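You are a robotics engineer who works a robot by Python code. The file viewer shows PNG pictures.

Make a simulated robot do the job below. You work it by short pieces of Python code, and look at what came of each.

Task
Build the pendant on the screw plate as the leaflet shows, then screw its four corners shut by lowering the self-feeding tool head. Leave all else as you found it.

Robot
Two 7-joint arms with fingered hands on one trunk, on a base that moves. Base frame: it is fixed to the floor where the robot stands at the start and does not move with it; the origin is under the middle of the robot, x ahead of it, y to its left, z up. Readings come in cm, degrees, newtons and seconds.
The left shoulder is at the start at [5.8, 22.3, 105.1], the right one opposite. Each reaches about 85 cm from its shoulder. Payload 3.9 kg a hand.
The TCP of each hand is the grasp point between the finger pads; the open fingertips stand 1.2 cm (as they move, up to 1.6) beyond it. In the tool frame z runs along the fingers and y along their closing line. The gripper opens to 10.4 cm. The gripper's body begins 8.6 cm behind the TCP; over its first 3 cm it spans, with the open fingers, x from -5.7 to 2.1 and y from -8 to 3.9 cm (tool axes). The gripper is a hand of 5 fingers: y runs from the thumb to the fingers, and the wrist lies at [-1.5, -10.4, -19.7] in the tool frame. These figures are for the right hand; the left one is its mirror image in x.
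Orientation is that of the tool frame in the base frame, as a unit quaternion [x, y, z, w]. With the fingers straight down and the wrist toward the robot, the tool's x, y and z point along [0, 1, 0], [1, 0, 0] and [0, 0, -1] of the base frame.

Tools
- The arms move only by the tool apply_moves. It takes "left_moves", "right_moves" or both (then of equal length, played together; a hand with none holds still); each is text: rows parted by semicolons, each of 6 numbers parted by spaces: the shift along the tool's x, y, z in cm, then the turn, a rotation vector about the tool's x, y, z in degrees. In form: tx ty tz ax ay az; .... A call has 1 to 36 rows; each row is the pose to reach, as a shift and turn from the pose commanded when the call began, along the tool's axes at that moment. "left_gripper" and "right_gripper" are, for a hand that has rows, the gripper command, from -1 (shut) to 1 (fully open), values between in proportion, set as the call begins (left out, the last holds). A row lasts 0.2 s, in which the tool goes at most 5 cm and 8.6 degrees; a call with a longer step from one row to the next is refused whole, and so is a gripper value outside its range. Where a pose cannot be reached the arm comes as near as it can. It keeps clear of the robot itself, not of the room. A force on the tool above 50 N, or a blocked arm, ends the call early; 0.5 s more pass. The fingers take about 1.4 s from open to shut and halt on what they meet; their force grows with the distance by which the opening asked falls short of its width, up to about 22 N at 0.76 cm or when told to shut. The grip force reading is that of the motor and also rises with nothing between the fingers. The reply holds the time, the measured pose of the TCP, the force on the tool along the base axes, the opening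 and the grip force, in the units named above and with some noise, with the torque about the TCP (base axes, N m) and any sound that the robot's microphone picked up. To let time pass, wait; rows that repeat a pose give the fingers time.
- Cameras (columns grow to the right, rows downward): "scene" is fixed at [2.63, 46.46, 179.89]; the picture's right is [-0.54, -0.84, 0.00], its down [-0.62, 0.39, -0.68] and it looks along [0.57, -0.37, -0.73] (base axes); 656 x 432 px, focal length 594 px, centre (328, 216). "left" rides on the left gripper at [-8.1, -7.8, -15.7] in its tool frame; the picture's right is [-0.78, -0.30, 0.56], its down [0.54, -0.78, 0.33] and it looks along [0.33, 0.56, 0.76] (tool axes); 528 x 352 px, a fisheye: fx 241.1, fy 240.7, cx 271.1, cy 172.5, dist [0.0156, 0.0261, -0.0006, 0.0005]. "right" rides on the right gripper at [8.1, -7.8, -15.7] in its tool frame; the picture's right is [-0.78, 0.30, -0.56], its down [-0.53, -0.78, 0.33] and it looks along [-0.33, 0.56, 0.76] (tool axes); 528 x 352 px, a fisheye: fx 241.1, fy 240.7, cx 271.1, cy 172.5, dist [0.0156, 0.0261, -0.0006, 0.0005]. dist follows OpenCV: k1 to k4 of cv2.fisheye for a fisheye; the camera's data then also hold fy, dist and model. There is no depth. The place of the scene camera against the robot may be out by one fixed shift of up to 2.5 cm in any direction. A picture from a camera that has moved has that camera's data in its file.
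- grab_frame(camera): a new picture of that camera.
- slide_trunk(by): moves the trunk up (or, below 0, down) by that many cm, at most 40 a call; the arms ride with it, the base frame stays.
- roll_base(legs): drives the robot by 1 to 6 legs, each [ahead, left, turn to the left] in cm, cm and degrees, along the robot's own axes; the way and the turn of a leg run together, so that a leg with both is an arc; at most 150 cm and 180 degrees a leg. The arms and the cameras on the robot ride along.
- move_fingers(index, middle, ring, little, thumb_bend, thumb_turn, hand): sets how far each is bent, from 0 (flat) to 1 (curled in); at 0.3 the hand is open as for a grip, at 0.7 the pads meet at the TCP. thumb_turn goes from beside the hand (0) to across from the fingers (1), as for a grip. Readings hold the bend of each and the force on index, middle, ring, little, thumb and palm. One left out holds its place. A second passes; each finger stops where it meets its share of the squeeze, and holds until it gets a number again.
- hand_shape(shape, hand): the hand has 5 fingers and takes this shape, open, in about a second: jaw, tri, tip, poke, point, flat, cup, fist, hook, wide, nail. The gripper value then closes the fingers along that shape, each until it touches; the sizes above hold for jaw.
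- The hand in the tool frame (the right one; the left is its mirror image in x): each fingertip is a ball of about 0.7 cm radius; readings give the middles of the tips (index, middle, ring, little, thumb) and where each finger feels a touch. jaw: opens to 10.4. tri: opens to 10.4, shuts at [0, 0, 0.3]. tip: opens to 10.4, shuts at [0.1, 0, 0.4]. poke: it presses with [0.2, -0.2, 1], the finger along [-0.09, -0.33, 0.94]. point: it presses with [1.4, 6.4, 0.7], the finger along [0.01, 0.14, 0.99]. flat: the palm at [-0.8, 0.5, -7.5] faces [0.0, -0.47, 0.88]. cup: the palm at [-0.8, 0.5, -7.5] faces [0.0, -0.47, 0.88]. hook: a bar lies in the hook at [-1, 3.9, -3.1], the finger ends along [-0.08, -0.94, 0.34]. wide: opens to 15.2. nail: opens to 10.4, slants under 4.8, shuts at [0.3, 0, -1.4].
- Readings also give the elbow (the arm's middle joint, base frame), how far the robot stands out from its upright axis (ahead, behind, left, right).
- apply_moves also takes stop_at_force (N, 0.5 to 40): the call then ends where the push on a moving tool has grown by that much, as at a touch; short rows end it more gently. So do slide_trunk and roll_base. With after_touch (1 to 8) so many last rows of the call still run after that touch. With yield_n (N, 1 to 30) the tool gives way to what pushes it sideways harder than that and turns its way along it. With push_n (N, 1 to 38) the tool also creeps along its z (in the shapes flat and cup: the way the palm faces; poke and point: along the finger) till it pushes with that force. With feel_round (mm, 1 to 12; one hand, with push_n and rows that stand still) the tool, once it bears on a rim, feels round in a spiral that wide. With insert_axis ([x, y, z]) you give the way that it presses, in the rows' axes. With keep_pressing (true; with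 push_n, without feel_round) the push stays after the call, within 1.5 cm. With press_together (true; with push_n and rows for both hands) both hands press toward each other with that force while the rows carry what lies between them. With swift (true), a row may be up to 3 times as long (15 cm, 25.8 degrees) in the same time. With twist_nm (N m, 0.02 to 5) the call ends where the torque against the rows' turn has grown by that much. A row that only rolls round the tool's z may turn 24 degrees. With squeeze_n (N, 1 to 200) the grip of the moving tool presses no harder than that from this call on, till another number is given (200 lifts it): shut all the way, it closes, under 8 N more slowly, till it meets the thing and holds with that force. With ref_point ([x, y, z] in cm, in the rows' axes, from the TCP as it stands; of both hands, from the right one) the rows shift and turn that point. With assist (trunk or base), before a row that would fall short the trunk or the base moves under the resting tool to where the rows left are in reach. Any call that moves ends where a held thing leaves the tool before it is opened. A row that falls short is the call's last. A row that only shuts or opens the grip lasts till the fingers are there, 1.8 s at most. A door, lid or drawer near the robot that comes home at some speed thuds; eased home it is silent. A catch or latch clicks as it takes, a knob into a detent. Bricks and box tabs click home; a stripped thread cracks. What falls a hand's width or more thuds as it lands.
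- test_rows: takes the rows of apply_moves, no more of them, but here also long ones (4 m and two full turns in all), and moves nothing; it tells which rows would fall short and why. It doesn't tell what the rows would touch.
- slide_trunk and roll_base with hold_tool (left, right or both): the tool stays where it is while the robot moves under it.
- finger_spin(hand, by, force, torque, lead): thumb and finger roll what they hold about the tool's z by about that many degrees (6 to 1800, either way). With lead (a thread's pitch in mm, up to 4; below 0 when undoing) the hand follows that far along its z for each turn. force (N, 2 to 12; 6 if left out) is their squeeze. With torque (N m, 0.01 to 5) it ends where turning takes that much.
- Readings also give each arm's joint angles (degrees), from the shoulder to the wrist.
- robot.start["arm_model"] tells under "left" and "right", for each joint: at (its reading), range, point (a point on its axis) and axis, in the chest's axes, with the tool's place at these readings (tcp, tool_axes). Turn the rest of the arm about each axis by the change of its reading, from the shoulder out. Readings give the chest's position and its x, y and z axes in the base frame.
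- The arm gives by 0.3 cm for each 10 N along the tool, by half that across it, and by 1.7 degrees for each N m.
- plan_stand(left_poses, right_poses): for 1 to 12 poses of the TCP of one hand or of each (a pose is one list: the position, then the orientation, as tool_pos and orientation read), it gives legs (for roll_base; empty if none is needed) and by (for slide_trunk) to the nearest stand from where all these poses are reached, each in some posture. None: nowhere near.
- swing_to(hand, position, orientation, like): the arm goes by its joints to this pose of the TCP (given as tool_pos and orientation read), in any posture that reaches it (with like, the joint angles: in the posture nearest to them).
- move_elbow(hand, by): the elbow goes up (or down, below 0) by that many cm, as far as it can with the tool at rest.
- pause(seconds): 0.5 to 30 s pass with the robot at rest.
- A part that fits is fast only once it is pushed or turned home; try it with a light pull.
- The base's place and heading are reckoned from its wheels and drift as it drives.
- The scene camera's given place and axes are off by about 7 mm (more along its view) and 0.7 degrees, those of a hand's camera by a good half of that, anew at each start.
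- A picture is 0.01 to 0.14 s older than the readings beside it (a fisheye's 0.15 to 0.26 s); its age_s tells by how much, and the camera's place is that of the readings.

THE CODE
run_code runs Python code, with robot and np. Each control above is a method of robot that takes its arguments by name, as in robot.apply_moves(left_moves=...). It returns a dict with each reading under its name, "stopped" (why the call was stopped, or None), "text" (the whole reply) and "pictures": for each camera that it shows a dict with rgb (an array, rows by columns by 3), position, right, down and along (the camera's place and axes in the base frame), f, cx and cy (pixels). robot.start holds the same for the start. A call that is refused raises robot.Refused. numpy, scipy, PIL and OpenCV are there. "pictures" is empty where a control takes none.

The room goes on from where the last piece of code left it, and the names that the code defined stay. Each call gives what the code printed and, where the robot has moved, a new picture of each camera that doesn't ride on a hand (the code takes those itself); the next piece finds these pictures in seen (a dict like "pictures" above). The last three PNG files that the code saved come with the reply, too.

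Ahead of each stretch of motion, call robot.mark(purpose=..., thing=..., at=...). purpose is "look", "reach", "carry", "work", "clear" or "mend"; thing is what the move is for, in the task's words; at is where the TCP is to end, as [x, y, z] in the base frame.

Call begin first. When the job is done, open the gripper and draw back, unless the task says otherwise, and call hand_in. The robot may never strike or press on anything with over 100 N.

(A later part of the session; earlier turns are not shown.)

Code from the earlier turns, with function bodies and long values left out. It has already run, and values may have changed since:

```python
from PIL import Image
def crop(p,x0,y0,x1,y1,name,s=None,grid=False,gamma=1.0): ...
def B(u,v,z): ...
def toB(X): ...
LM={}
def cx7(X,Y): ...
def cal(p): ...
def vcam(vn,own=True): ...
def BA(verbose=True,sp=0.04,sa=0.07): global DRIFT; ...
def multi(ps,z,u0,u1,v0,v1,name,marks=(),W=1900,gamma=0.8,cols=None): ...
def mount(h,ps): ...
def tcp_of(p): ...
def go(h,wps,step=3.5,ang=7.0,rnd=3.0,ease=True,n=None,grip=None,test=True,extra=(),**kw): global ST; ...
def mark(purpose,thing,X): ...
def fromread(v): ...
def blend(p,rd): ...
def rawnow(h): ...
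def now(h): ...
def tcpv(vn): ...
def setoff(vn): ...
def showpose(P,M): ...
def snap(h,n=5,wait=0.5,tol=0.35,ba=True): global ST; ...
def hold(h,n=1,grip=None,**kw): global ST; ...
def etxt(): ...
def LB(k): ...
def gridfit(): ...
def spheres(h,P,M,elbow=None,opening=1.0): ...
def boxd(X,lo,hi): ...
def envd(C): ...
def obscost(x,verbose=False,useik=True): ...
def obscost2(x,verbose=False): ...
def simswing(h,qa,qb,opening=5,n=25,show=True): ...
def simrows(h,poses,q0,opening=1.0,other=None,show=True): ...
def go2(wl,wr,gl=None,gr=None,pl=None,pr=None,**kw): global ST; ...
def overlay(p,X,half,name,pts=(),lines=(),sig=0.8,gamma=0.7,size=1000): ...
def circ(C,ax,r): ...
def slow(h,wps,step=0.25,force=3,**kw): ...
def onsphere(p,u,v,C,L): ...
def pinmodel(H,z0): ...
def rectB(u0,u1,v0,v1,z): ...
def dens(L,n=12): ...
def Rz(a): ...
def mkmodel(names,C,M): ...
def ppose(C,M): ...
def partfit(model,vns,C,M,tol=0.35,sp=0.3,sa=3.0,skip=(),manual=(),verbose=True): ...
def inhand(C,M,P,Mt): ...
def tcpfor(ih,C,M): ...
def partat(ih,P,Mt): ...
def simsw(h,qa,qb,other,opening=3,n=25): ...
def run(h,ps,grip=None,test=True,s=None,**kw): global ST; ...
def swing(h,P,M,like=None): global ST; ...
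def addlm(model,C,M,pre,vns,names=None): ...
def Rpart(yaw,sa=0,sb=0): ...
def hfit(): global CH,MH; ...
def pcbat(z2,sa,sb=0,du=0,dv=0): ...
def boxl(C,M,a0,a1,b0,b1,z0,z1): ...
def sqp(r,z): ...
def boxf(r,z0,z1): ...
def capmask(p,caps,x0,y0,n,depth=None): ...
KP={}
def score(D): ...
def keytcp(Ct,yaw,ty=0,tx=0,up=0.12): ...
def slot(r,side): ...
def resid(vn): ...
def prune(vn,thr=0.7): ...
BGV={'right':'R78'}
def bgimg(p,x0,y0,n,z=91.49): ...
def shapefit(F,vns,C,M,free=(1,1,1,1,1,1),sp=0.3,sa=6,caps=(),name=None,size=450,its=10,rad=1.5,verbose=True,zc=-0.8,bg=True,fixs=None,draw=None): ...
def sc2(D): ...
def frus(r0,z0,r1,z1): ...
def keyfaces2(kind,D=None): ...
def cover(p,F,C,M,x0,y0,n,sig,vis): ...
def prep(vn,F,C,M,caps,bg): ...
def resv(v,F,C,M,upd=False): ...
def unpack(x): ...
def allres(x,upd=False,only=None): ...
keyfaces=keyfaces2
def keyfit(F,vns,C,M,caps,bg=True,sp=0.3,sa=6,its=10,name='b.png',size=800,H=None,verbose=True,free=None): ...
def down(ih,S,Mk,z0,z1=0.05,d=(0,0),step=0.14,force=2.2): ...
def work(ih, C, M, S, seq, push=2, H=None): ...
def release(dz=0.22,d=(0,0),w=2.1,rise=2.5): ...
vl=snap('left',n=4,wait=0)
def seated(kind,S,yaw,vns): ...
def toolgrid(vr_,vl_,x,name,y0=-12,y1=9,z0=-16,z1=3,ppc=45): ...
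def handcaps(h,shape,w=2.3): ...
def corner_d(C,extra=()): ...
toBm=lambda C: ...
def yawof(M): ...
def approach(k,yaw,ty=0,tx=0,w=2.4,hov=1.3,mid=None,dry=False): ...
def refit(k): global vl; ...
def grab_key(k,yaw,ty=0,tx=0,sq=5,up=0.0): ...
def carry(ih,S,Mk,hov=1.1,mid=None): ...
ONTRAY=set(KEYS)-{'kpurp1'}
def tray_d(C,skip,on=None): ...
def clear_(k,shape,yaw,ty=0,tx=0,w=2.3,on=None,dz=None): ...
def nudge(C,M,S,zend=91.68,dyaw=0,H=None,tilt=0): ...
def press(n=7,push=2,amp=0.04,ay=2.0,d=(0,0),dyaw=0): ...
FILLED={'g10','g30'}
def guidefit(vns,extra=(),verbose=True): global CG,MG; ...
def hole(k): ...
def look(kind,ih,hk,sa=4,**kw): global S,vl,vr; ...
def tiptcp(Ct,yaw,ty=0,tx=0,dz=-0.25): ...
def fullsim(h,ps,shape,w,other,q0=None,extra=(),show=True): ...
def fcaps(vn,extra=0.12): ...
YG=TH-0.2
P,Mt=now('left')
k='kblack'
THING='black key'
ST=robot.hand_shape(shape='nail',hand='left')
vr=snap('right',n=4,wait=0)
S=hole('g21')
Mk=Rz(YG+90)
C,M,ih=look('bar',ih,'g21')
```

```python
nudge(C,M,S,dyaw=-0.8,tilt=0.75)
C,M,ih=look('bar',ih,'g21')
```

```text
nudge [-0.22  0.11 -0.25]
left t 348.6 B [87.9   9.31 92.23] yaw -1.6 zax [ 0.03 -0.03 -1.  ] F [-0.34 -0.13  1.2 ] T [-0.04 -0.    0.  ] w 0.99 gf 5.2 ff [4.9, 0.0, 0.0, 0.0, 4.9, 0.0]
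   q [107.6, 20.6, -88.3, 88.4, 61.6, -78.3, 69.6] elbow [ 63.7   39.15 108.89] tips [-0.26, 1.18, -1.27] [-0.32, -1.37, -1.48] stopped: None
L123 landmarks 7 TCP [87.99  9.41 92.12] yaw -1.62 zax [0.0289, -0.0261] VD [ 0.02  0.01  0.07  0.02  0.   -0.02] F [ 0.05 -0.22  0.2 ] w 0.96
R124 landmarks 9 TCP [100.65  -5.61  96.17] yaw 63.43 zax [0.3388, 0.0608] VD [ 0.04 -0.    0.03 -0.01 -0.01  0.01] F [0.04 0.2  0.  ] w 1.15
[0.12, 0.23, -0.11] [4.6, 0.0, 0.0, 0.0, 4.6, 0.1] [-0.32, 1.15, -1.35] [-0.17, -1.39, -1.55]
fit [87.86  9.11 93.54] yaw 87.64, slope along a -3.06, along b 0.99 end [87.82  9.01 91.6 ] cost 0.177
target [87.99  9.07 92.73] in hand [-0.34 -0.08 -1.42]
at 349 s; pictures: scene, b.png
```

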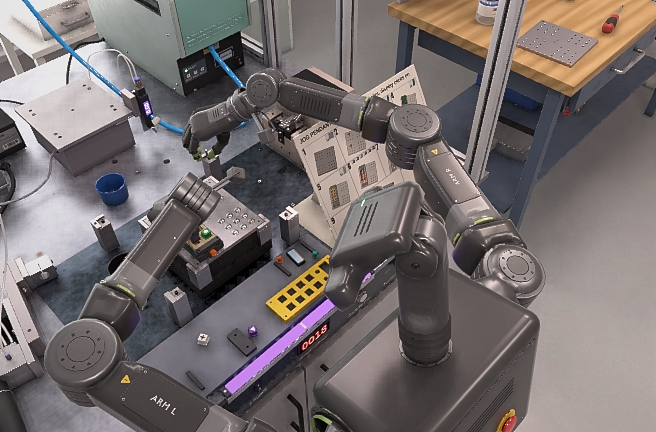

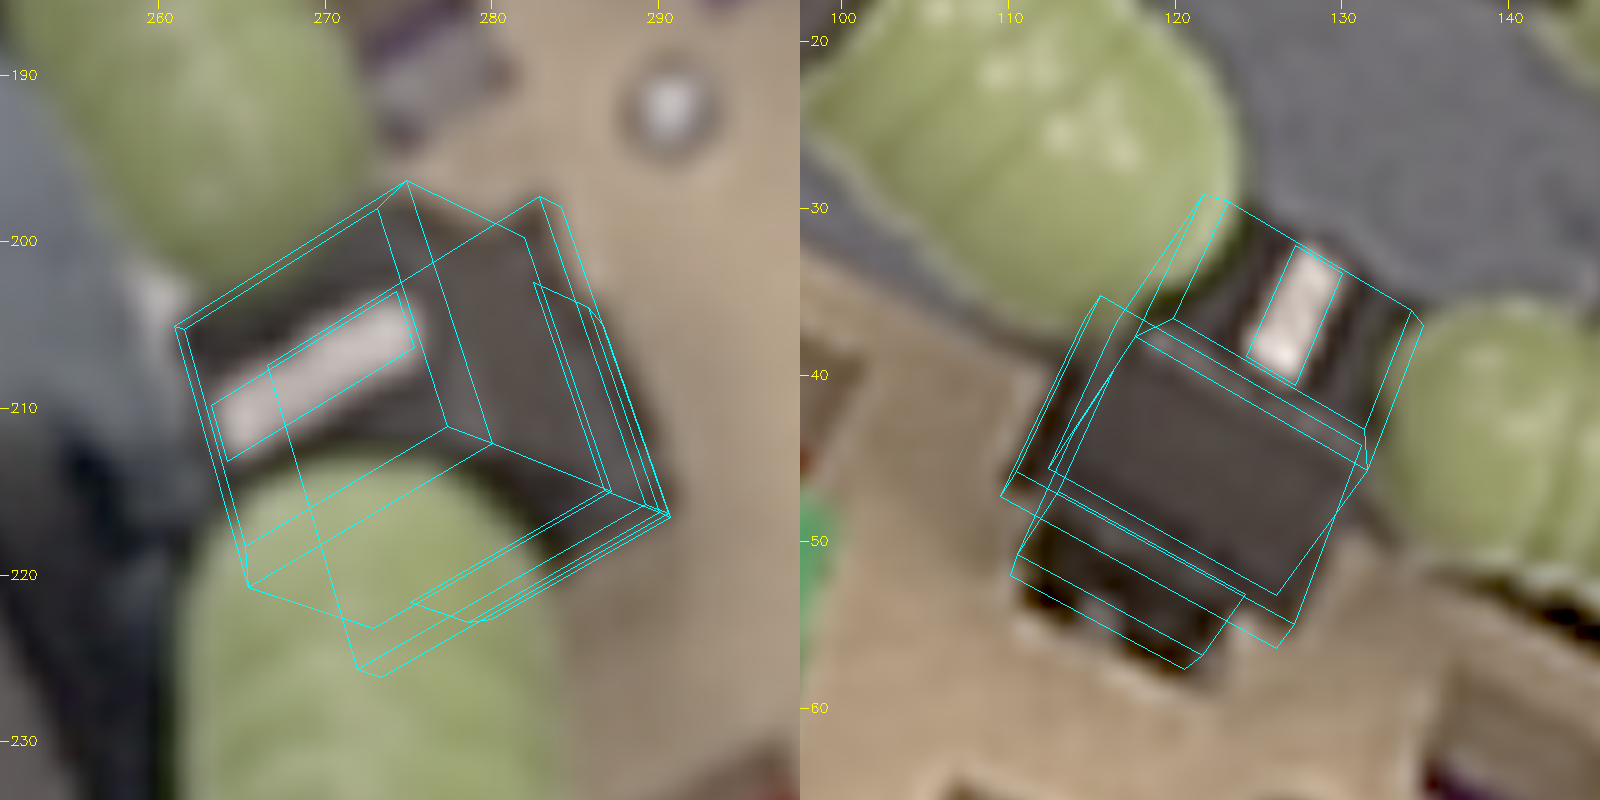

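```python
C,M,ih=look('bar',ih,'g21')
```

```text
L125 landmarks 8 TCP [88.    9.42 92.13] yaw -1.63 zax [0.0296, -0.0253] VD [0.01 0.01 0.08 0.02 0.02 0.03] F [-0.53  0.84 -0.3 ] w 0.95
R126 landmarks 9 TCP [100.65  -5.61  96.16] yaw 63.42 zax [0.3385, 0.0615] VD [ 0.03  0.01  0.03 -0.01 -0.01  0.02] F [ 0.03 -0.31 -0.9 ] w 1.15
[-0.03, 0.34, 0.09] [4.6, 0.0, 0.0, 0.0, 4.5, 0.0] [-0.32, 1.15, -1.35] [-0.17, -1.39, -1.55]
fit [87.84  9.1  93.59] yaw 84.42, slope along a -4.58, along b -0.75 end [87.85  8.95 91.65] cost 0.170
target [87.99  9.06 92.73] in hand [-0.35 -0.11 -1.46]
at 350 s; pictures: scene, b.png
```

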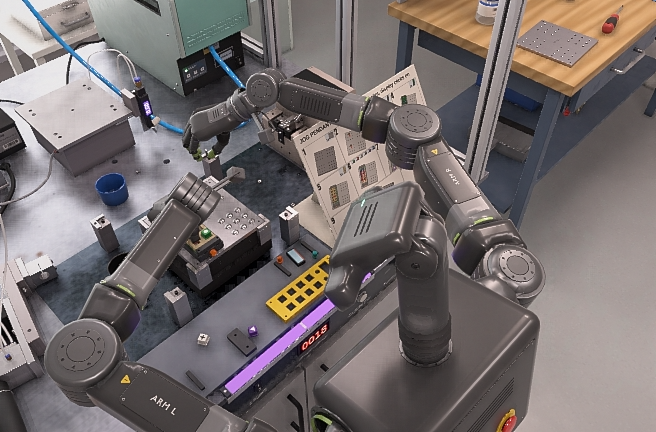

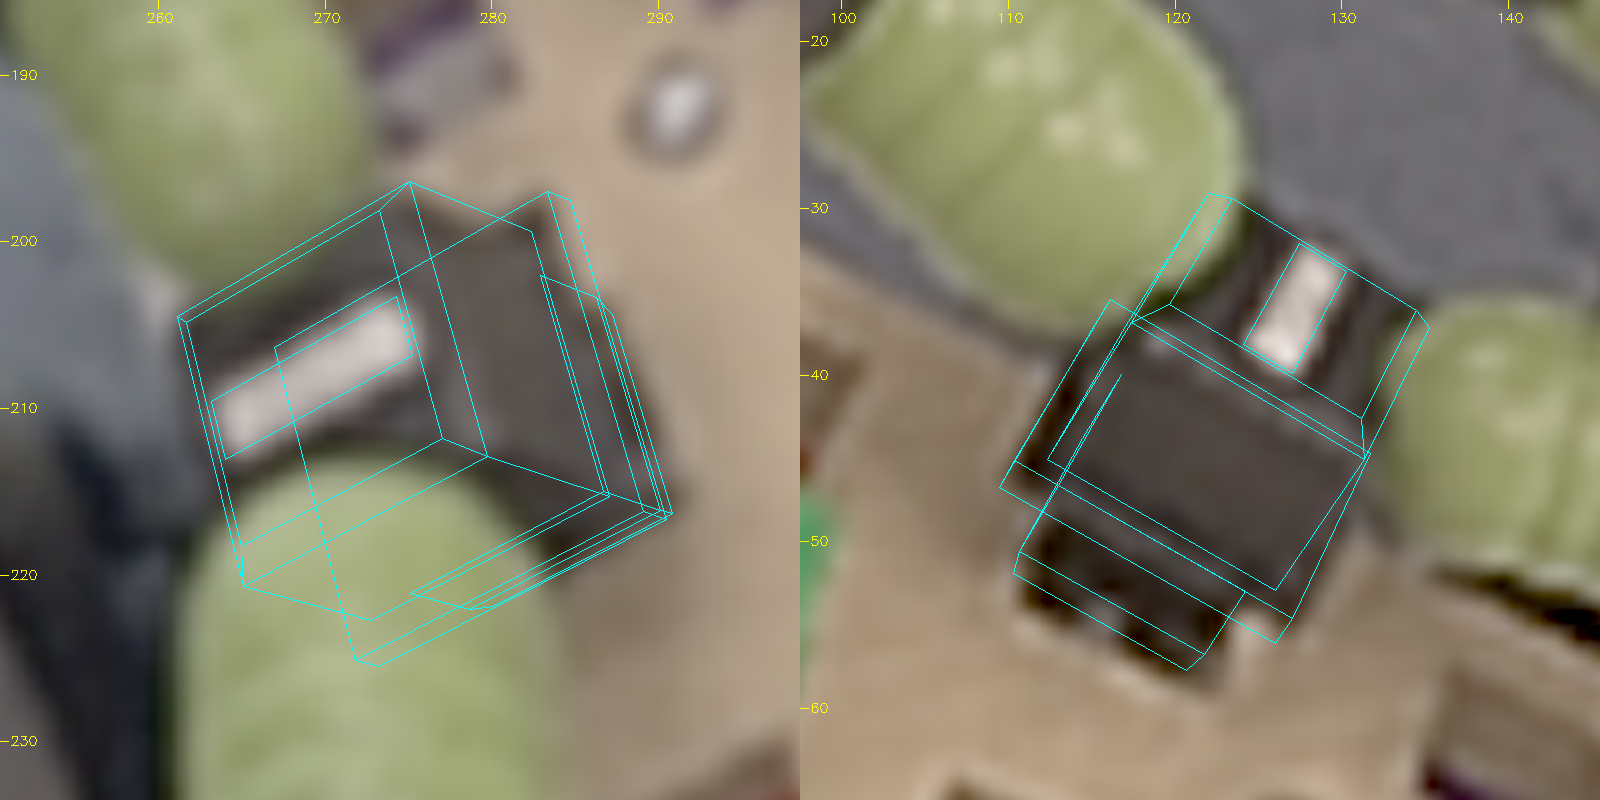

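```python
F=keyfaces('bar')
for yaw0 in (86,90):
  for dz in (-0.05,0.05):
    C1,M1=keyfit(F,[vl,vr],B(87.87,9.08,93.55+dz),Rz(YG+yaw0),fcaps(vl),free=[1,1,1,0,0,1],name=None)
C1,M1=keyfit(F,[vl,vr],B(87.87,9.08,93.55),Rz(YG+88),fcaps(vl),sa=2,name='c.png')
print(toB(S))
```

```text
fit [87.85  9.09 93.57] yaw 88.34, slope along a 0.06, along b -0.05 end [87.85  9.09 91.62] cost 0.187
fit [87.84  9.08 93.58] yaw 88.61, slope along a 0.02, along b -0.07 end [87.85  9.08 91.63] cost 0.187
fit [87.85  9.09 93.58] yaw 89.02, slope along a -0.13, along b -0.02 end [87.85  9.08 91.63] cost 0.184
fit [87.85  9.08 93.58] yaw 88.41, slope along a -0.00, along b -0.19 end [87.85  9.08 91.63] cost 0.185
fit [87.84  9.08 93.59] yaw 88.06, slope along a -1.05, along b -0.68 end [87.86  9.04 91.64] cost 0.182
[87.99  9.06 92.73]
at 350 s; pictures: c.png
```

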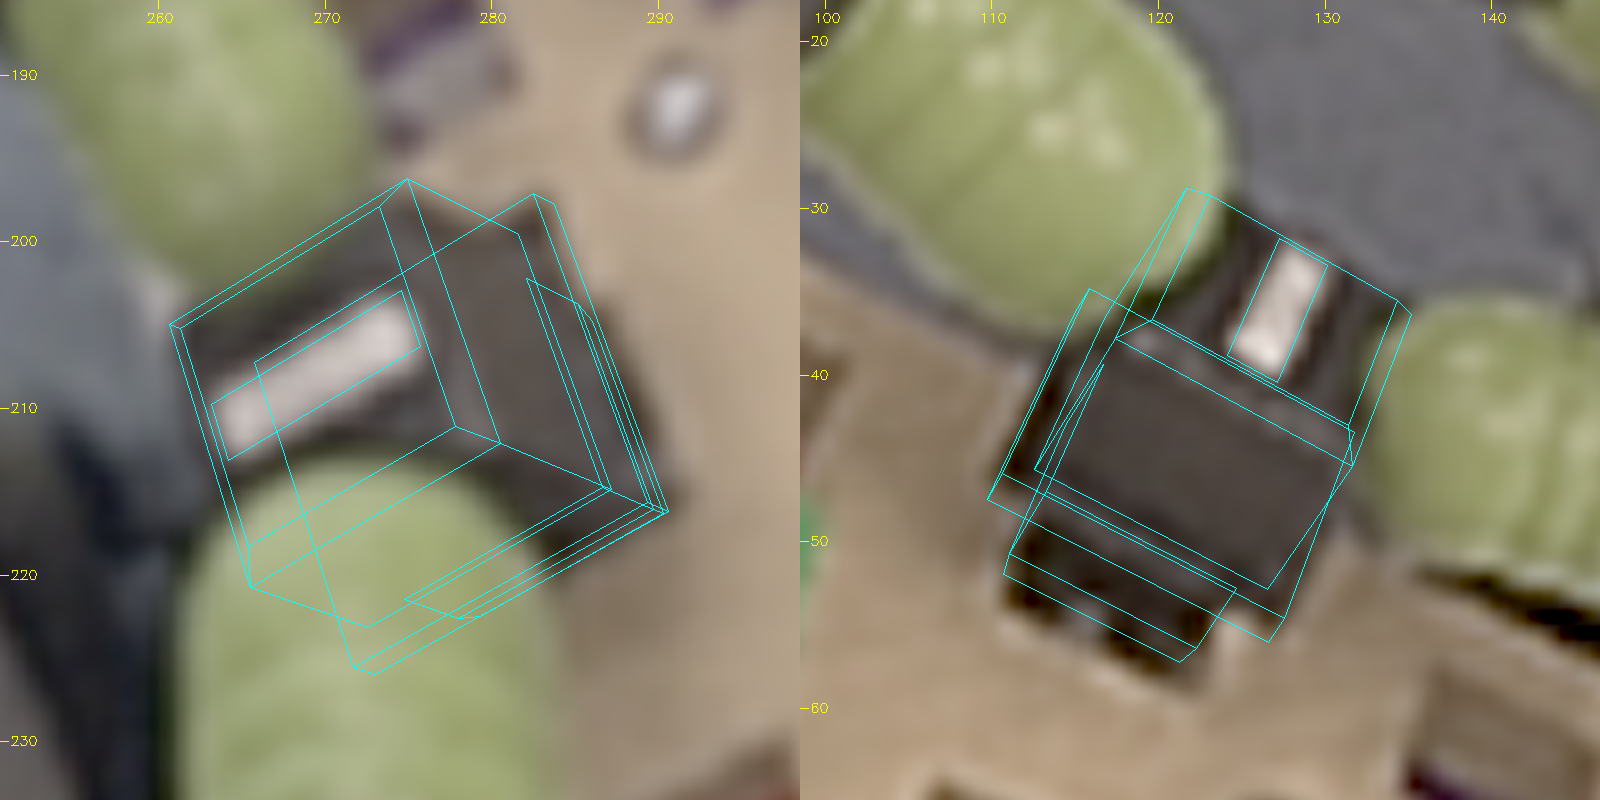

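```python
mark('work',THING,tcpv(vl)[0]+B(0.14,0.03,-0.8))
nudge(C1,M1,S,zend=91.66,dyaw=2.0)
z=press()
C,M,ih=look('bar',ih,'g21',sa=2)
```

```text
nudge [0.13 0.02 0.02]
left t 350.4 B [88.    9.45 92.12] yaw 0.6 zax [ 0.03 -0.03 -1.  ] F [-0.4  -0.42 -0.9 ] T [-0.01  0.01 -0.01] w 0.95 gf 4.9 ff [4.7, 0.0, 0.1, 0.1, 4.5, 0.1]
   q [107.8, 20.1, -88.4, 88.0, 61.2, -79.6, 71.5] elbow [ 64.15  38.74 109.17] tips [-0.32, 1.15, -1.35] [-0.17, -1.39, -1.55] stopped: None
left t 352.3 B [88.17  9.53 91.63] yaw 0.6 zax [ 0.02 -0.02 -1.  ] F [-0.44 -1.03  0.2 ] T [-0.02  0.04 -0.01] w 0.95 gf 5.2 ff [4.7, 0.0, 0.1, 0.1, 4.6, 0.0]
   q [107.1, 20.0, -88.4, 87.8, 60.8, -79.5, 71.5] elbow [ 63.47  38.64 108.69] tips [-0.32, 1.15, -1.35] [-0.17, -1.39, -1.55] stopped: None
sank 0.51
L127 landmarks 8 TCP [88.1   9.46 91.6 ] yaw 0.48 zax [0.0256, -0.0235] VD [-0.01 -0.01  0.   -0.01  0.02  0.04] F [-0.52  0.42  0.  ] w 0.95
R128 landmarks 8 TCP [100.64  -5.62  96.16] yaw 63.43 zax [0.3391, 0.0607] VD [ 0.02  0.01  0.02 -0.02 -0.02  0.02] F [0.43 0.11 0.  ] w 1.15
[-0.04, -0.17, 0.02] [4.6, 0.0, 0.1, 0.0, 4.5, 0.1] [-0.32, 1.15, -1.35] [-0.17, -1.39, -1.55]
fit [87.95  9.13 93.06] yaw 88.26, slope along a -0.59, along b -1.47 end [88.    9.1  91.11] cost 0.165
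target [88.02  9.09 92.73] in hand [-0.37 -0.12 -1.46]
at 353 s; pictures: scene, b.png
```

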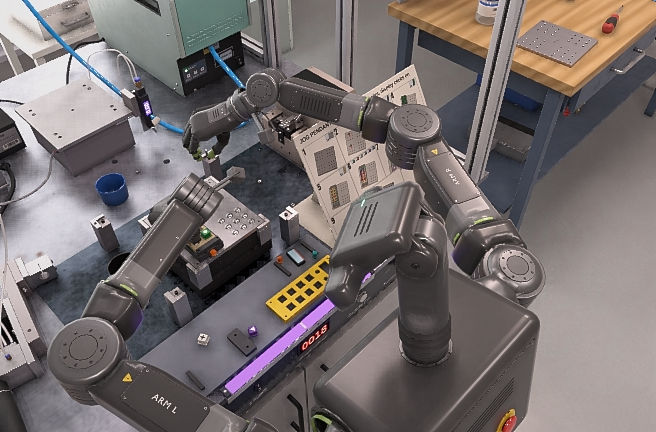

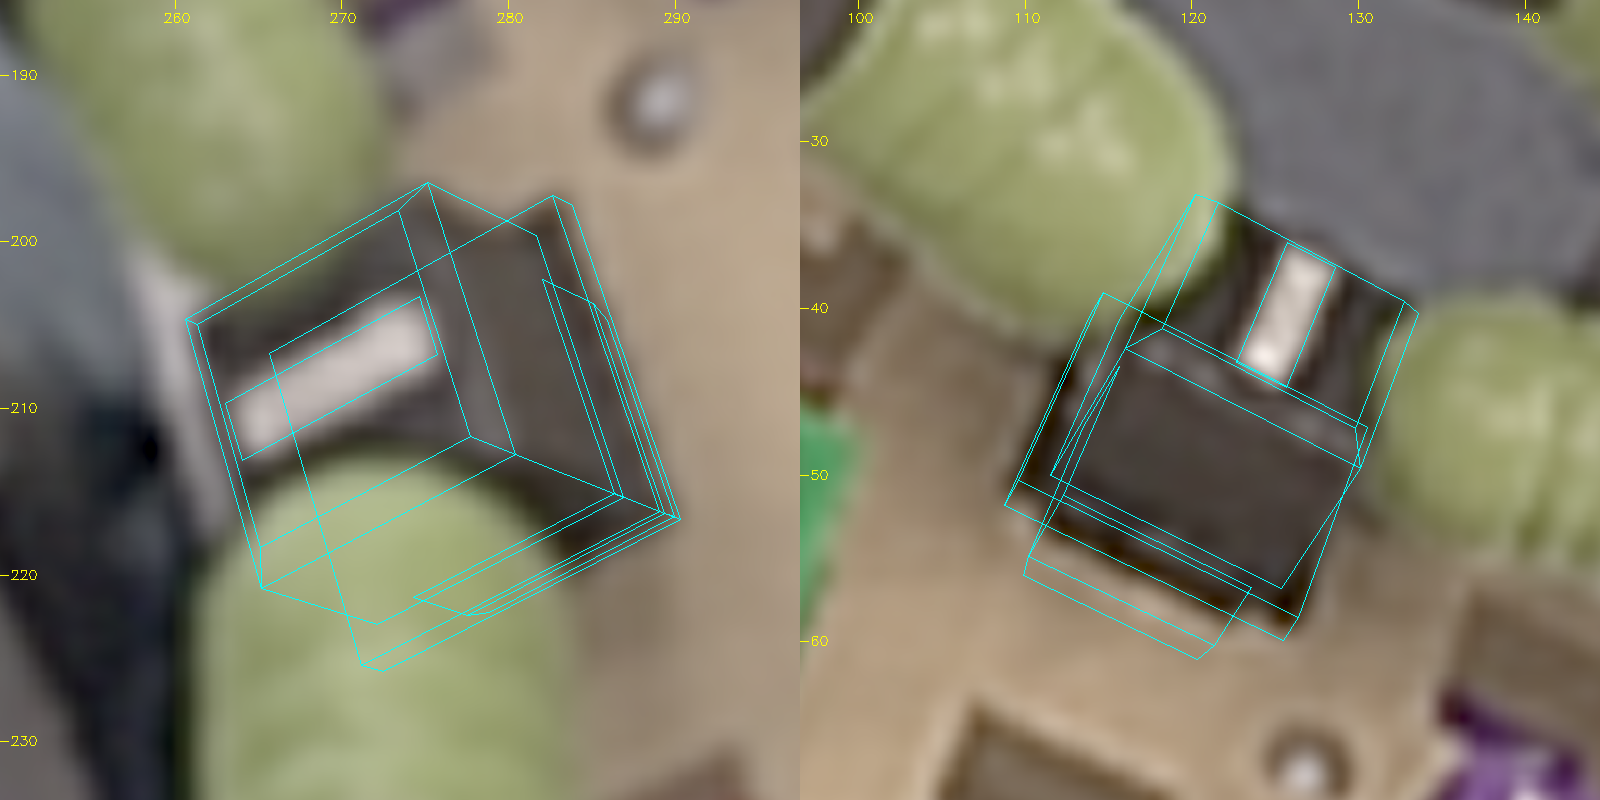

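```python
release(dz=0.22,d=(0.02,-0.02))
FILLED.add('g21'); 
try: ONTRAY.remove('kblack')
except Exception as e: print(e)
print(ONTRAY)
vr=snap('right',n=4); vl=snap('left',wait=0,n=4)
seated('bar',S,90,[vl,vr]); BGV['right']=vr
im=[overlay(vcam(v),B(91,7.7,92),85,None,size=950,gamma=0.6) for v in (vl,vr)]
Image.fromarray(np.hstack(im)).save('c.png')
```

```text
left t 353.6 B [88.13  9.5  91.3 ] yaw 0.5 zax [ 0.03 -0.02 -1.  ] F [-0.38  0.6  -0.1 ] T [-0.01  0.    0.  ] w 0.95 gf 4.6 ff [5.0, 0.0, 0.1, 0.0, 5.0, 0.0]
   q [106.8, 20.0, -88.5, 87.8, 60.5, -79.3, 71.6] elbow [ 63.84  38.66 108.57] tips [-0.38, 1.07, -1.3] [-0.29, -1.43, -1.42] stopped: None
left t 355.8 B [88.04  9.35 93.92] yaw 0.5 zax [ 0.03 -0.02 -1.  ] F [-0.4  -0.42 -1.  ] T [-0.   -0.01  0.  ] w 2.03 gf 0.0 ff [0.1, 0.1, 0.0, 0.1, 0.0, 0.0]
   q [108.8, 19.7, -86.7, 87.0, 62.5, -81.3, 70.0] elbow [ 63.81  38.53 109.57] tips [-0.2, 1.82, -1.3] [-0.32, -1.9, -1.47] stopped: None
'kblack'
{'kwhite', 'kpurp2', 'kred'}
R129 landmarks 9 TCP [100.64  -5.62  96.16] yaw 63.41 zax [0.3388, 0.0613] VD [ 0.02  0.01  0.03  0.01 -0.03  0.02] F [-0.18  0.55 -0.4 ] w 1.15
L130 landmarks 9 TCP [88.06  9.48 93.89] yaw 0.56 zax [0.0249, -0.0216] VD [-0.01  0.03  0.09  0.01  0.01 -0.01] F [-0.62  0.45  0.2 ] w 2.03
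fit [88.02  9.1  92.74] yaw 90.53, slope along a -0.39, along b 0.97 end [87.99  9.09 90.79] cost 0.153
at 356 s; pictures: scene, b.png, c.png
```

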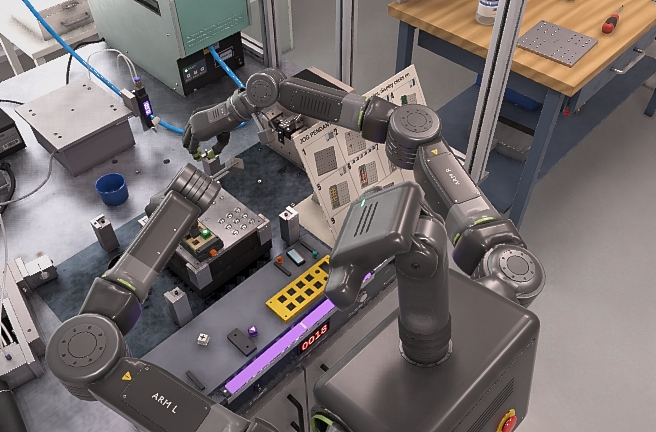

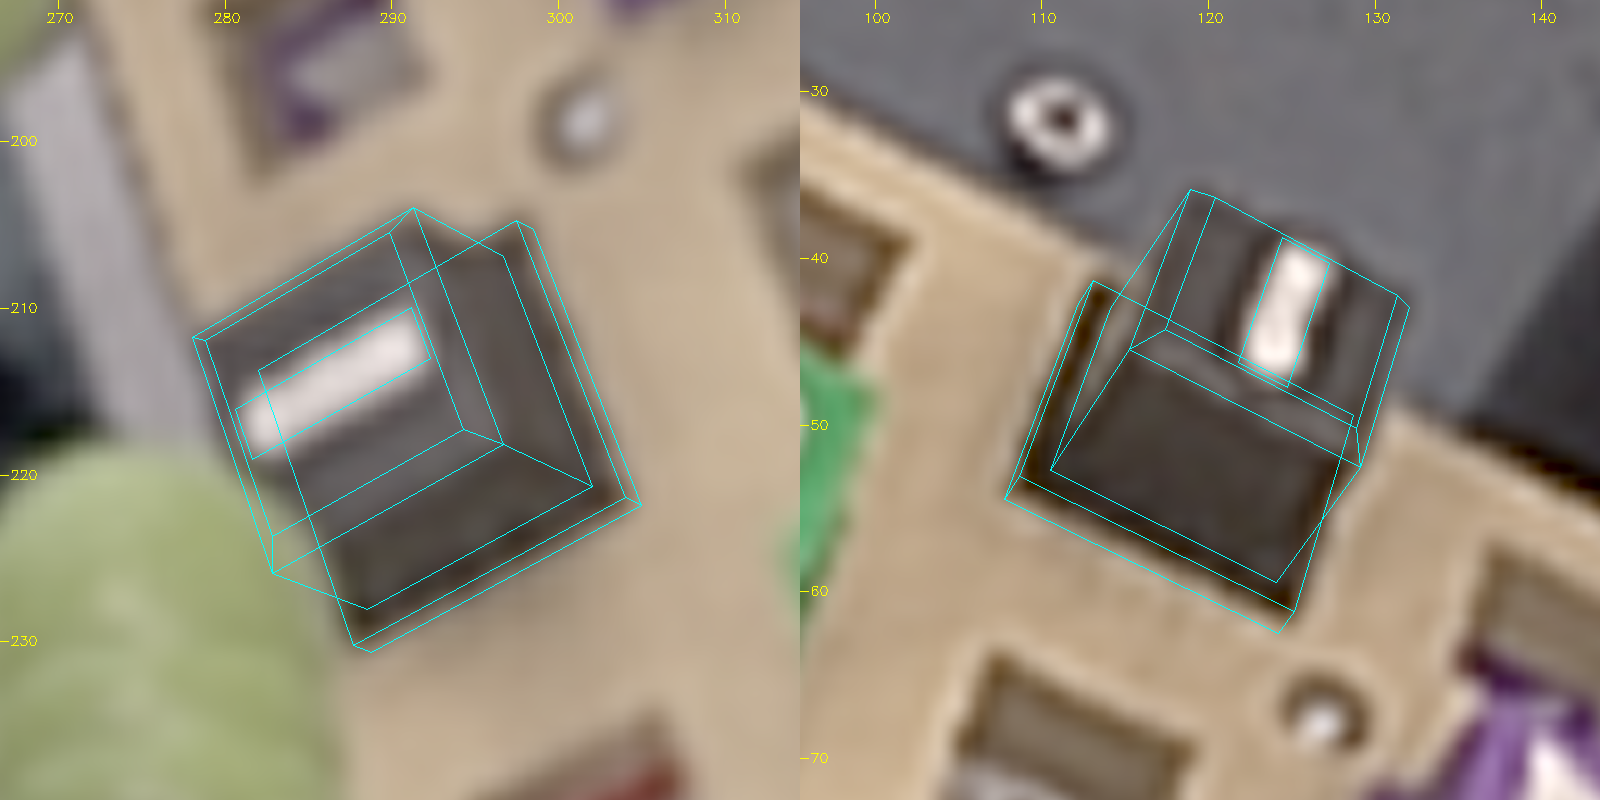

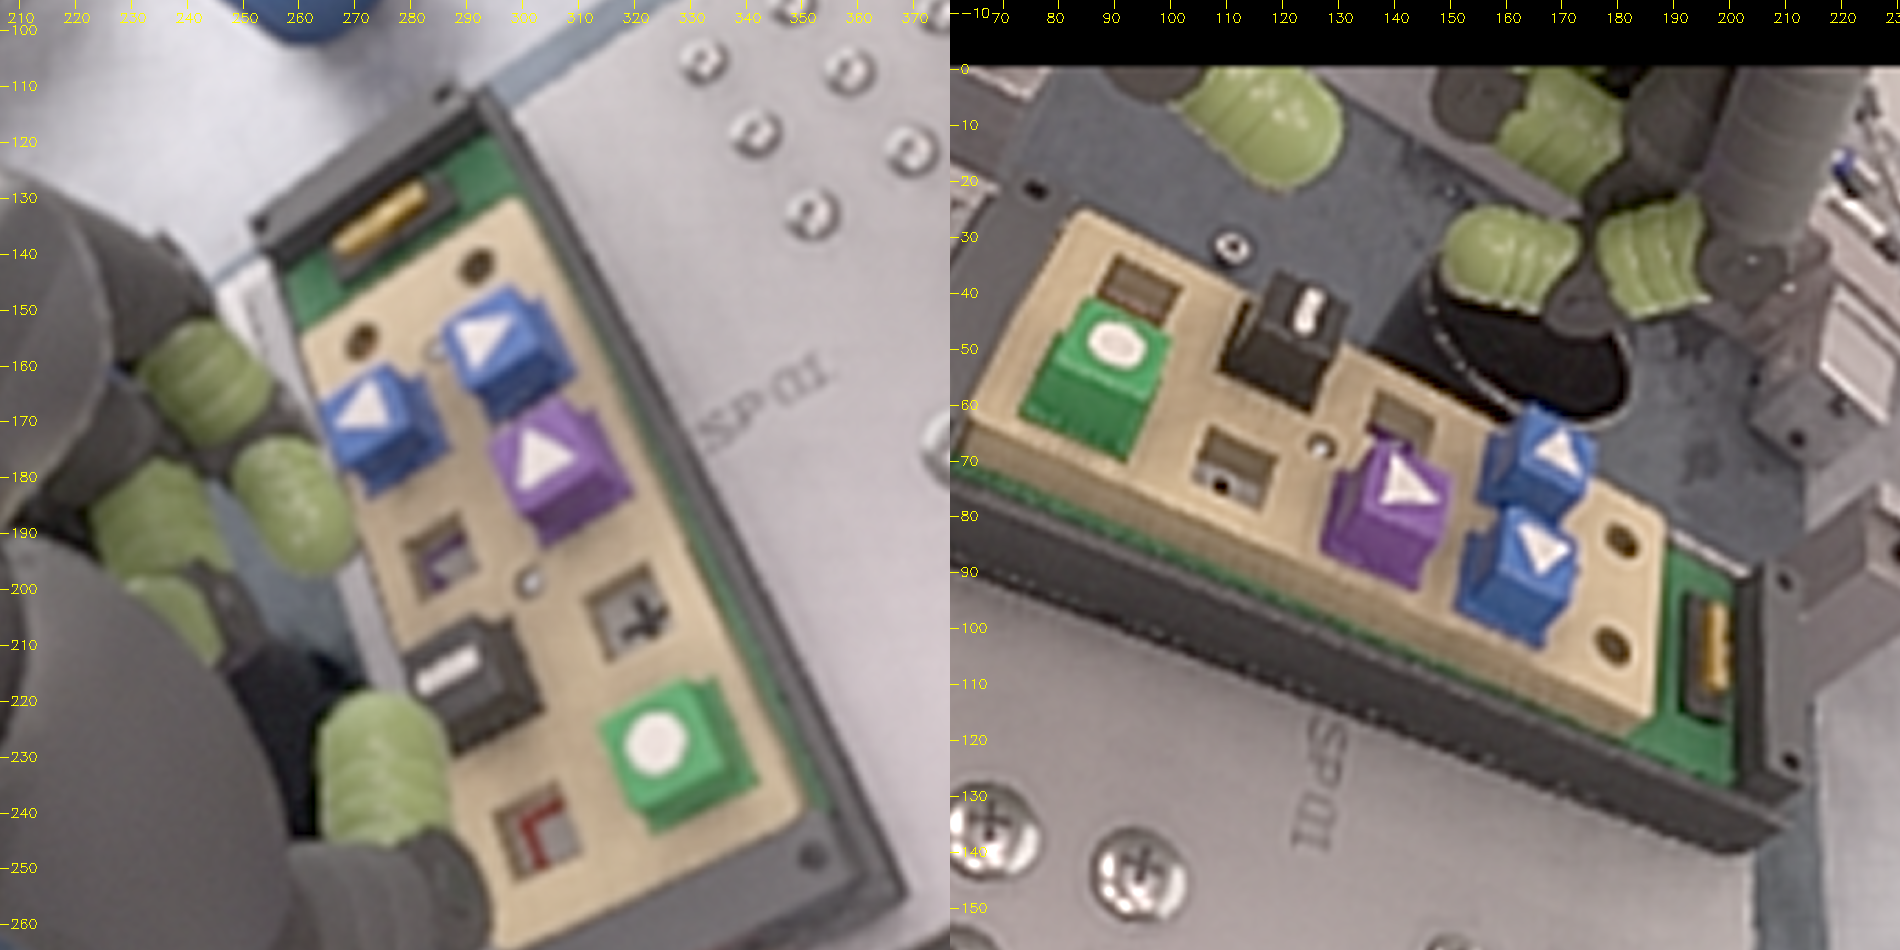

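```python
for hk,yw in (('g01',90),('g00',-90),('g10',0)):
    keyfit(keyfaces('tri')[8:],[vl,vr],hole(hk),Rz(YG+yw),fcaps(vl),sa=3,name=None,bg=False); print(hk,toB(hole(hk)))
multi([vcam(vl),vcam(vr)],92.74,83,99,3,12,'c.png')
print(clear_('kpurp2','nail',-118.5,w=2.1,dz=0.05))
print(ppose(*KP['kpurp2']))
approach('kpurp2',-118.5,w=2.1,dry=True)
```

```text
fit [92.99  9.02 92.81] yaw 90.32, slope along a 0.52, along b 0.30 end [92.98  9.04 90.86] cost 0.319
g01 [93.01  9.06 92.73]
fit [92.98  6.42 92.7 ] yaw -89.94, slope along a -1.72, along b -0.60 end [92.96  6.48 90.75] cost 0.269
g00 [93.01  6.46 92.73]
fit [90.52  6.46 92.76] yaw 1.88, slope along a -2.72, along b 1.35 end [90.43  6.5  90.81] cost 0.219
g10 [90.51  6.47 92.73]
{'holder': 0.12}
[66.85 11.39 83.05] yaw 61.66, slope along a 0.00, along b 0.00
[87.5  9.5 93.9] [108  21 -86  88  63 -79  67] 0.0 elbow [ 64.  39. 110.]
[83.6  9.9 94.1] [107  29 -83  97  71 -70  45] 0.01 elbow [ 62.  43. 109.]
[79.8 10.2 94.4] [104  34 -80 100  85 -65  18] 0.01 elbow [ 61.  46. 107.]
[75.6 10.5 93.5] [100  36 -76 101 100 -67 -10] 0.0 elbow [ 60.  47. 106.]
[70.9 10.9 91.1] [ 96  36 -74 103 110 -73 -33] 0.0 elbow [ 60.  47. 103.]
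[67.2 11.3 86.8] [ 90  35 -75 104 113 -77 -50] 0.0 elbow [ 60.  47. 101.]
[67.1 11.3 82.9] [ 87  35 -77 104 110 -75 -53] 0.02 elbow [60. 47. 99.]
env -2.9 (sphere 0, row 17) other 7.4 ikerr 0.02
every row is in reach
at 356 s; pictures: scene, c.png
```

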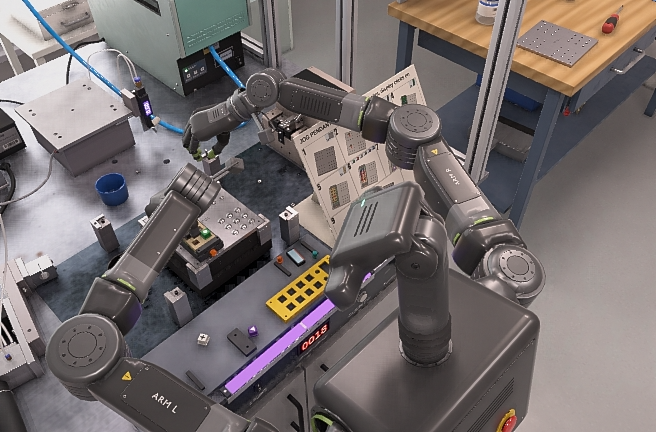

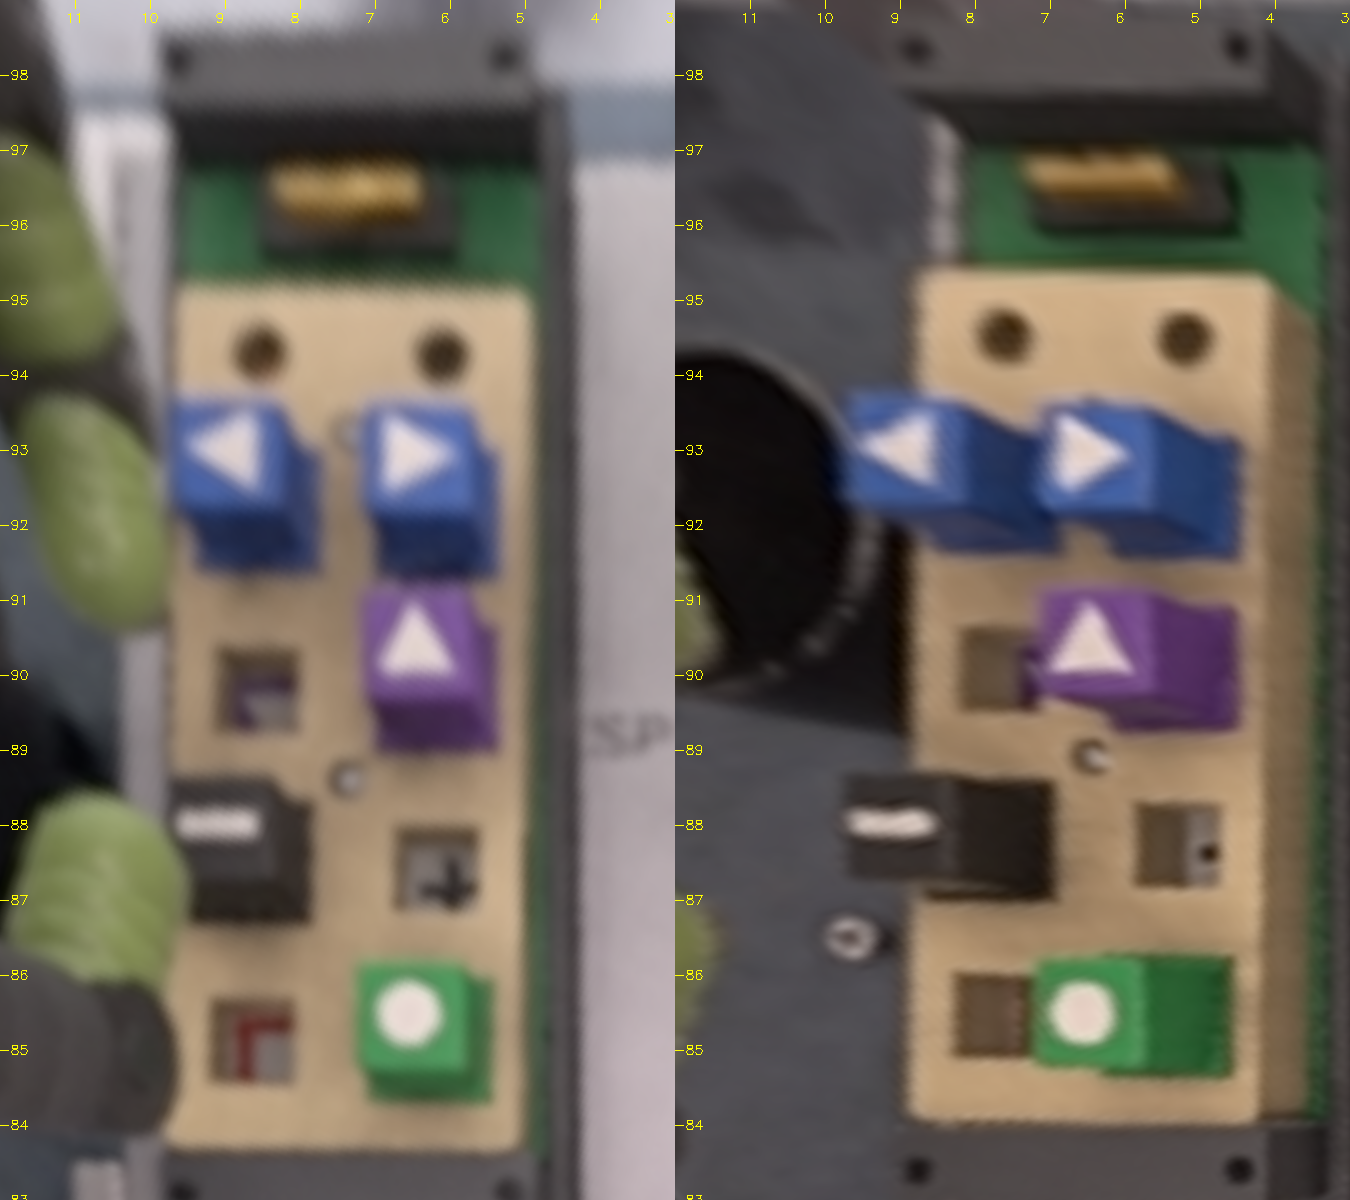

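```python
THING='purple key'
approach('kpurp2',-118.5,w=2.1)
refit('kpurp2')
print(clear_('kpurp2','nail',-118.5,w=2.1,dz=0.08))
```

```text
env -2.9 (sphere 0, row 17) other 7.4 ikerr 0.02
left t 360.5 B [67.08 11.25 82.82] yaw -118.6 zax [ 0.  0. -1.] F [ 0.45  0.62 -0.7 ] T [-0.02  0.01  0.  ] w 2.03 gf 0.1 ff [0.1, 0.0, 0.0, 0.0, 0.0, 0.1]
   q [86.6, 35.2, -76.6, 104.7, 109.4, -74.5, -52.6] elbow [59.87 46.67 98.69] tips [-0.2, 1.82, -1.3] [-0.32, -1.9, -1.47] stopped: None
L131 landmarks 3 TCP [67.15 11.27 82.83] yaw -118.54 zax [0.0021, 0.0016] VD [-0.03  0.    0.02  0.02  0.    0.  ] F [-0.73 -0.96  0.4 ] w 2.03
fit [66.88 11.39 83.06] yaw 62.71, slope along a -0.00, along b 0.28 end [66.87 11.39 81.11] cost 0.191
{'holder': 0.16}
at 361 s; pictures: scene, c.png
```

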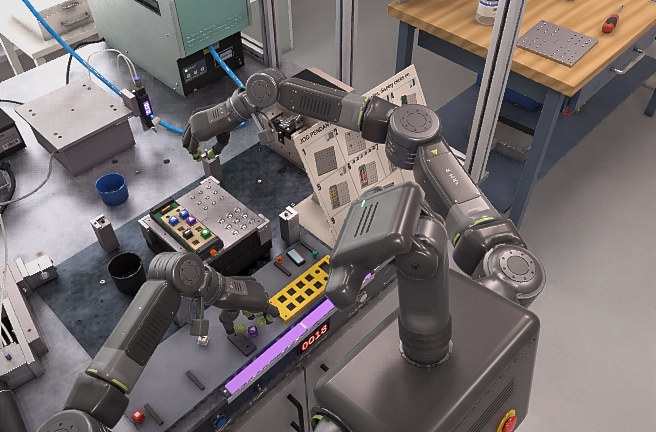

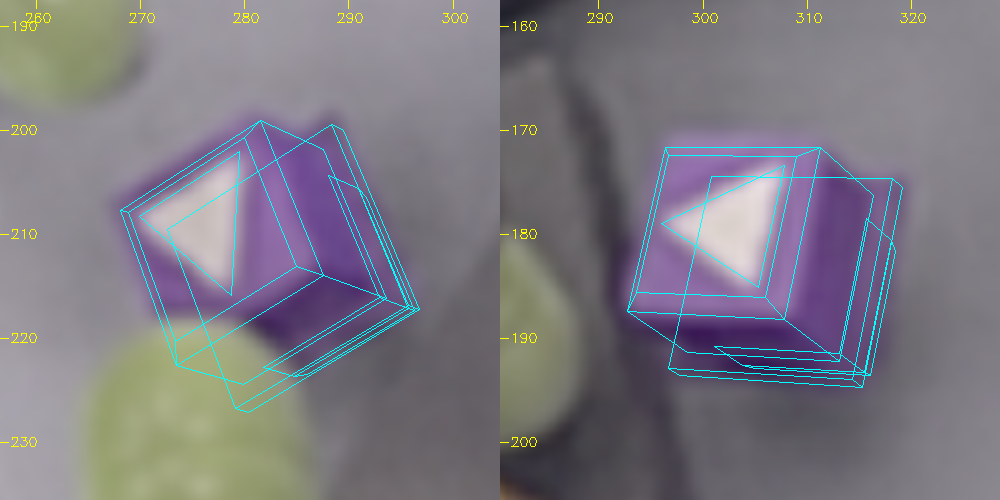

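```python
ih=grab_key('kpurp2',-117.6,up=0.08)
print(ih[0])
LM['Gg11']['gone']=True
S=hole('g11'); carry(ih,S,Rz(YG+180),hov=1.15)
ONTRAY.discard('kpurp2')
C,M,ih=look('tri',ih,'g11',sa=2.5)
```

```text
left t 361.9 B [67.17 11.32 81.8 ] yaw -117.4 zax [ 0.01 -0.   -1.  ] F [ 0.47 -0.21 -0.7 ] T [-0.03 -0.01 -0.01] w 2.03 gf 0.1 ff [0.1, 0.1, 0.0, 0.0, 0.0, 0.1]
   q [85.3, 35.8, -77.0, 105.2, 107.9, -73.0, -52.4] elbow [59.88 46.95 98.31] tips [-0.2, 1.82, -1.3] [-0.32, -1.9, -1.47] stopped: None
["left joints allow a turn about the tool's z of: [140.0, -190.0]"]
left t 363.1 B [67.17 11.29 81.79] yaw -117.5 zax [ 0.01 -0.   -1.  ] F [ 0.17 -0.14  0.2 ] T [ 0.03 -0.02  0.01] w 1.07 gf 4.8 ff [4.7, 0.1, 0.0, 0.1, 4.6, 0.0]
   q [85.2, 35.7, -77.0, 105.2, 107.9, -73.0, -52.4] elbow [59.58 46.71 97.97] tips [-0.27, 1.13, -1.33] [-0.28, -1.44, -1.51] stopped: None
[-0.27, 1.13, -1.33] [-0.28, -1.44, -1.51] [[-0.11, 0.59, -1.0], None, None, None, [-0.23, -0.88, -1.09]]
[-0.29 -0.16 -1.32]
env -2.4 (sphere 0, row 0) other 4.8 ikerr 0.02
left t 368.0 B [90.75  9.42 92.47] yaw -0.4 zax [-0.01  0.01 -1.  ] F [-0.61  0.03  0.3 ] T [-0.01 -0.02  0.  ] w 0.9 gf 4.8 ff [4.6, 0.0, 0.0, 0.1, 4.7, 0.0]
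   q [109.5, 16.1, -90.5, 77.8, 65.5, -77.4, 64.3] elbow [ 64.35  36.26 110.05] tips [-0.36, 1.12, -1.34] [-0.28, -1.44, -1.51] stopped: None
L132 landmarks 10 TCP [90.76  9.34 92.39] yaw -0.32 zax [-0.0059, 0.0089] VD [-0.04 -0.02  0.02 -0.    0.01  0.02] F [-0.31 -0.44 -0.3 ] w 0.9
R133 landmarks 9 TCP [100.65  -5.62  96.15] yaw 63.47 zax [0.3385, 0.0624] VD [-0.04  0.06 -0.02  0.03  0.    0.03] F [ 0.48  0.3  -0.5 ] w 1.15
[-0.47, -0.15, 0.18] [4.7, 0.1, 0.0, 0.0, 4.7, 0.0] [-0.36, 1.12, -1.34] [-0.28, -1.44, -1.51]
fit [90.48  8.88 93.7 ] yaw -179.34, slope along a -4.24, along b -4.37 end [90.62  9.03 91.76] cost 0.175
target [90.51  9.09 92.74] in hand [-0.45 -0.28 -1.3 ]
at 369 s; pictures: scene, b.png
```

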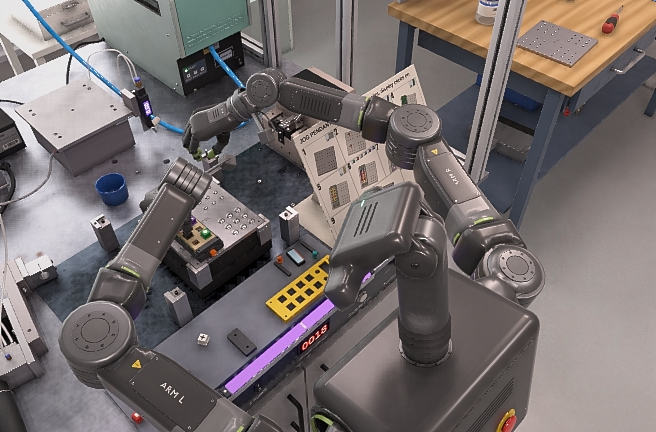

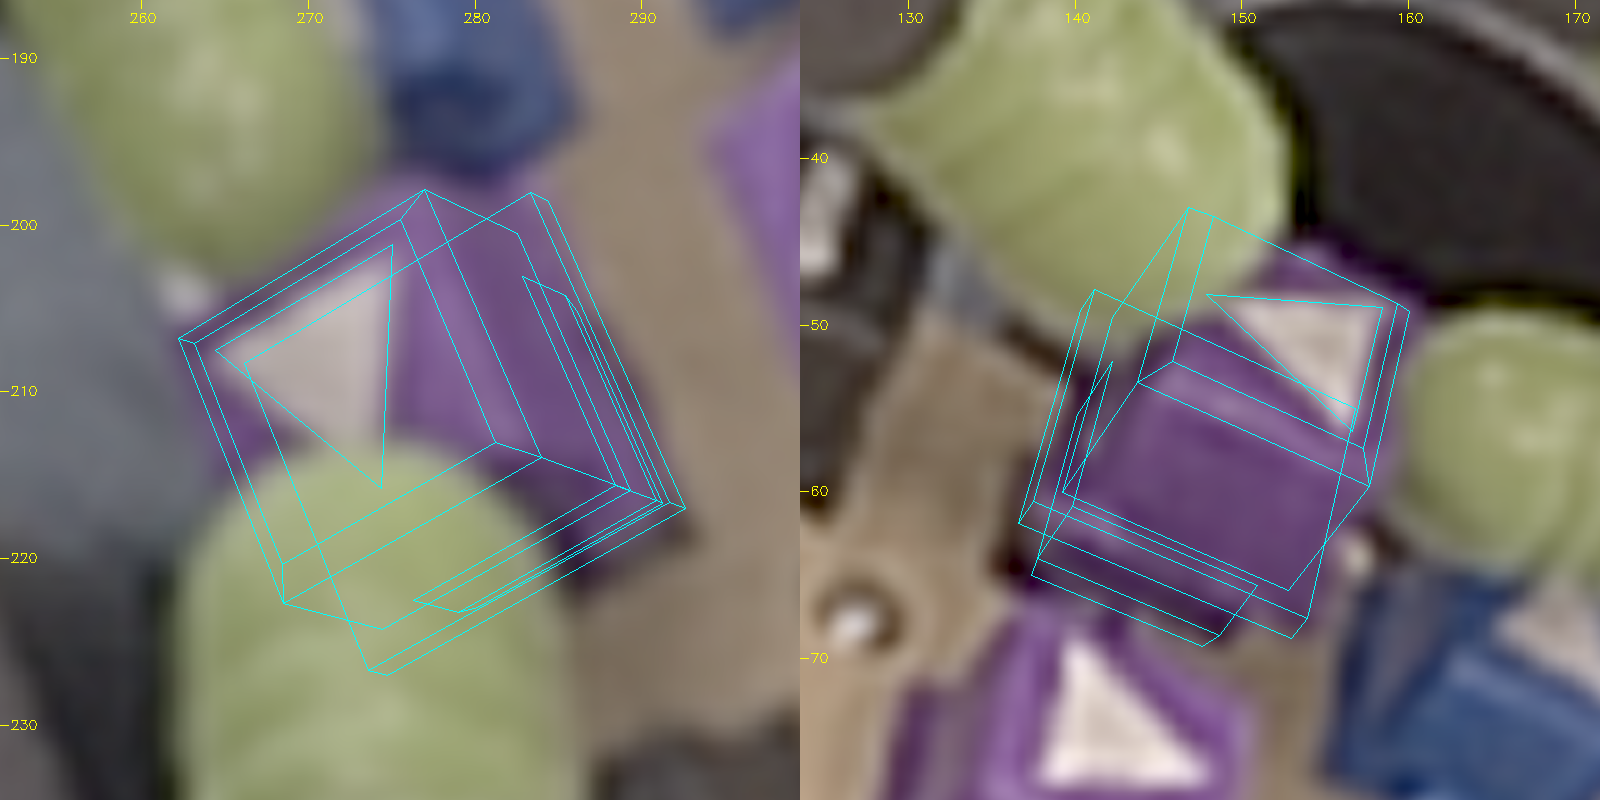

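```python
def xfit(kind,C,yaw,H=None,sas=(0.5,2.5,6)):
    F=keyfaces(kind) if isinstance(kind,str) else kind; o=[]
    for sa in sas:
        if sa<1: o.append(keyfit(F,[vl,vr],C,Rz(YG+yaw),fcaps(vl),free=[1,1,1,0,0,1],name='c.png',H=H))
        else: o.append(keyfit(F,[vl,vr],C,Rz(YG+yaw),fcaps(vl),sa=sa,name='b.png',H=H))
    return o
o=xfit('tri',C,180)
keyfit(keyfaces('tri'),[vl,vr],C,M,fcaps(vl),sa=6,bg=False,name=None);
```

```text
fit [90.49  8.87 93.7 ] yaw -176.98, slope along a -0.14, along b -0.21 end [90.49  8.88 91.75] cost 0.196
fit [90.48  8.9  93.69] yaw 177.99, slope along a -6.95, along b -4.92 end [90.72  9.06 91.76] cost 0.180
fit [90.47  8.89 93.7 ] yaw 179.29, slope along a -5.77, along b -3.85 end [90.67  9.02 91.76] cost 0.178
fit [90.48  8.86 93.71] yaw -175.82, slope along a 1.58, along b -5.58 end [90.41  9.04 91.77] cost 0.181
at 369 s; pictures: c.png, b.png
```

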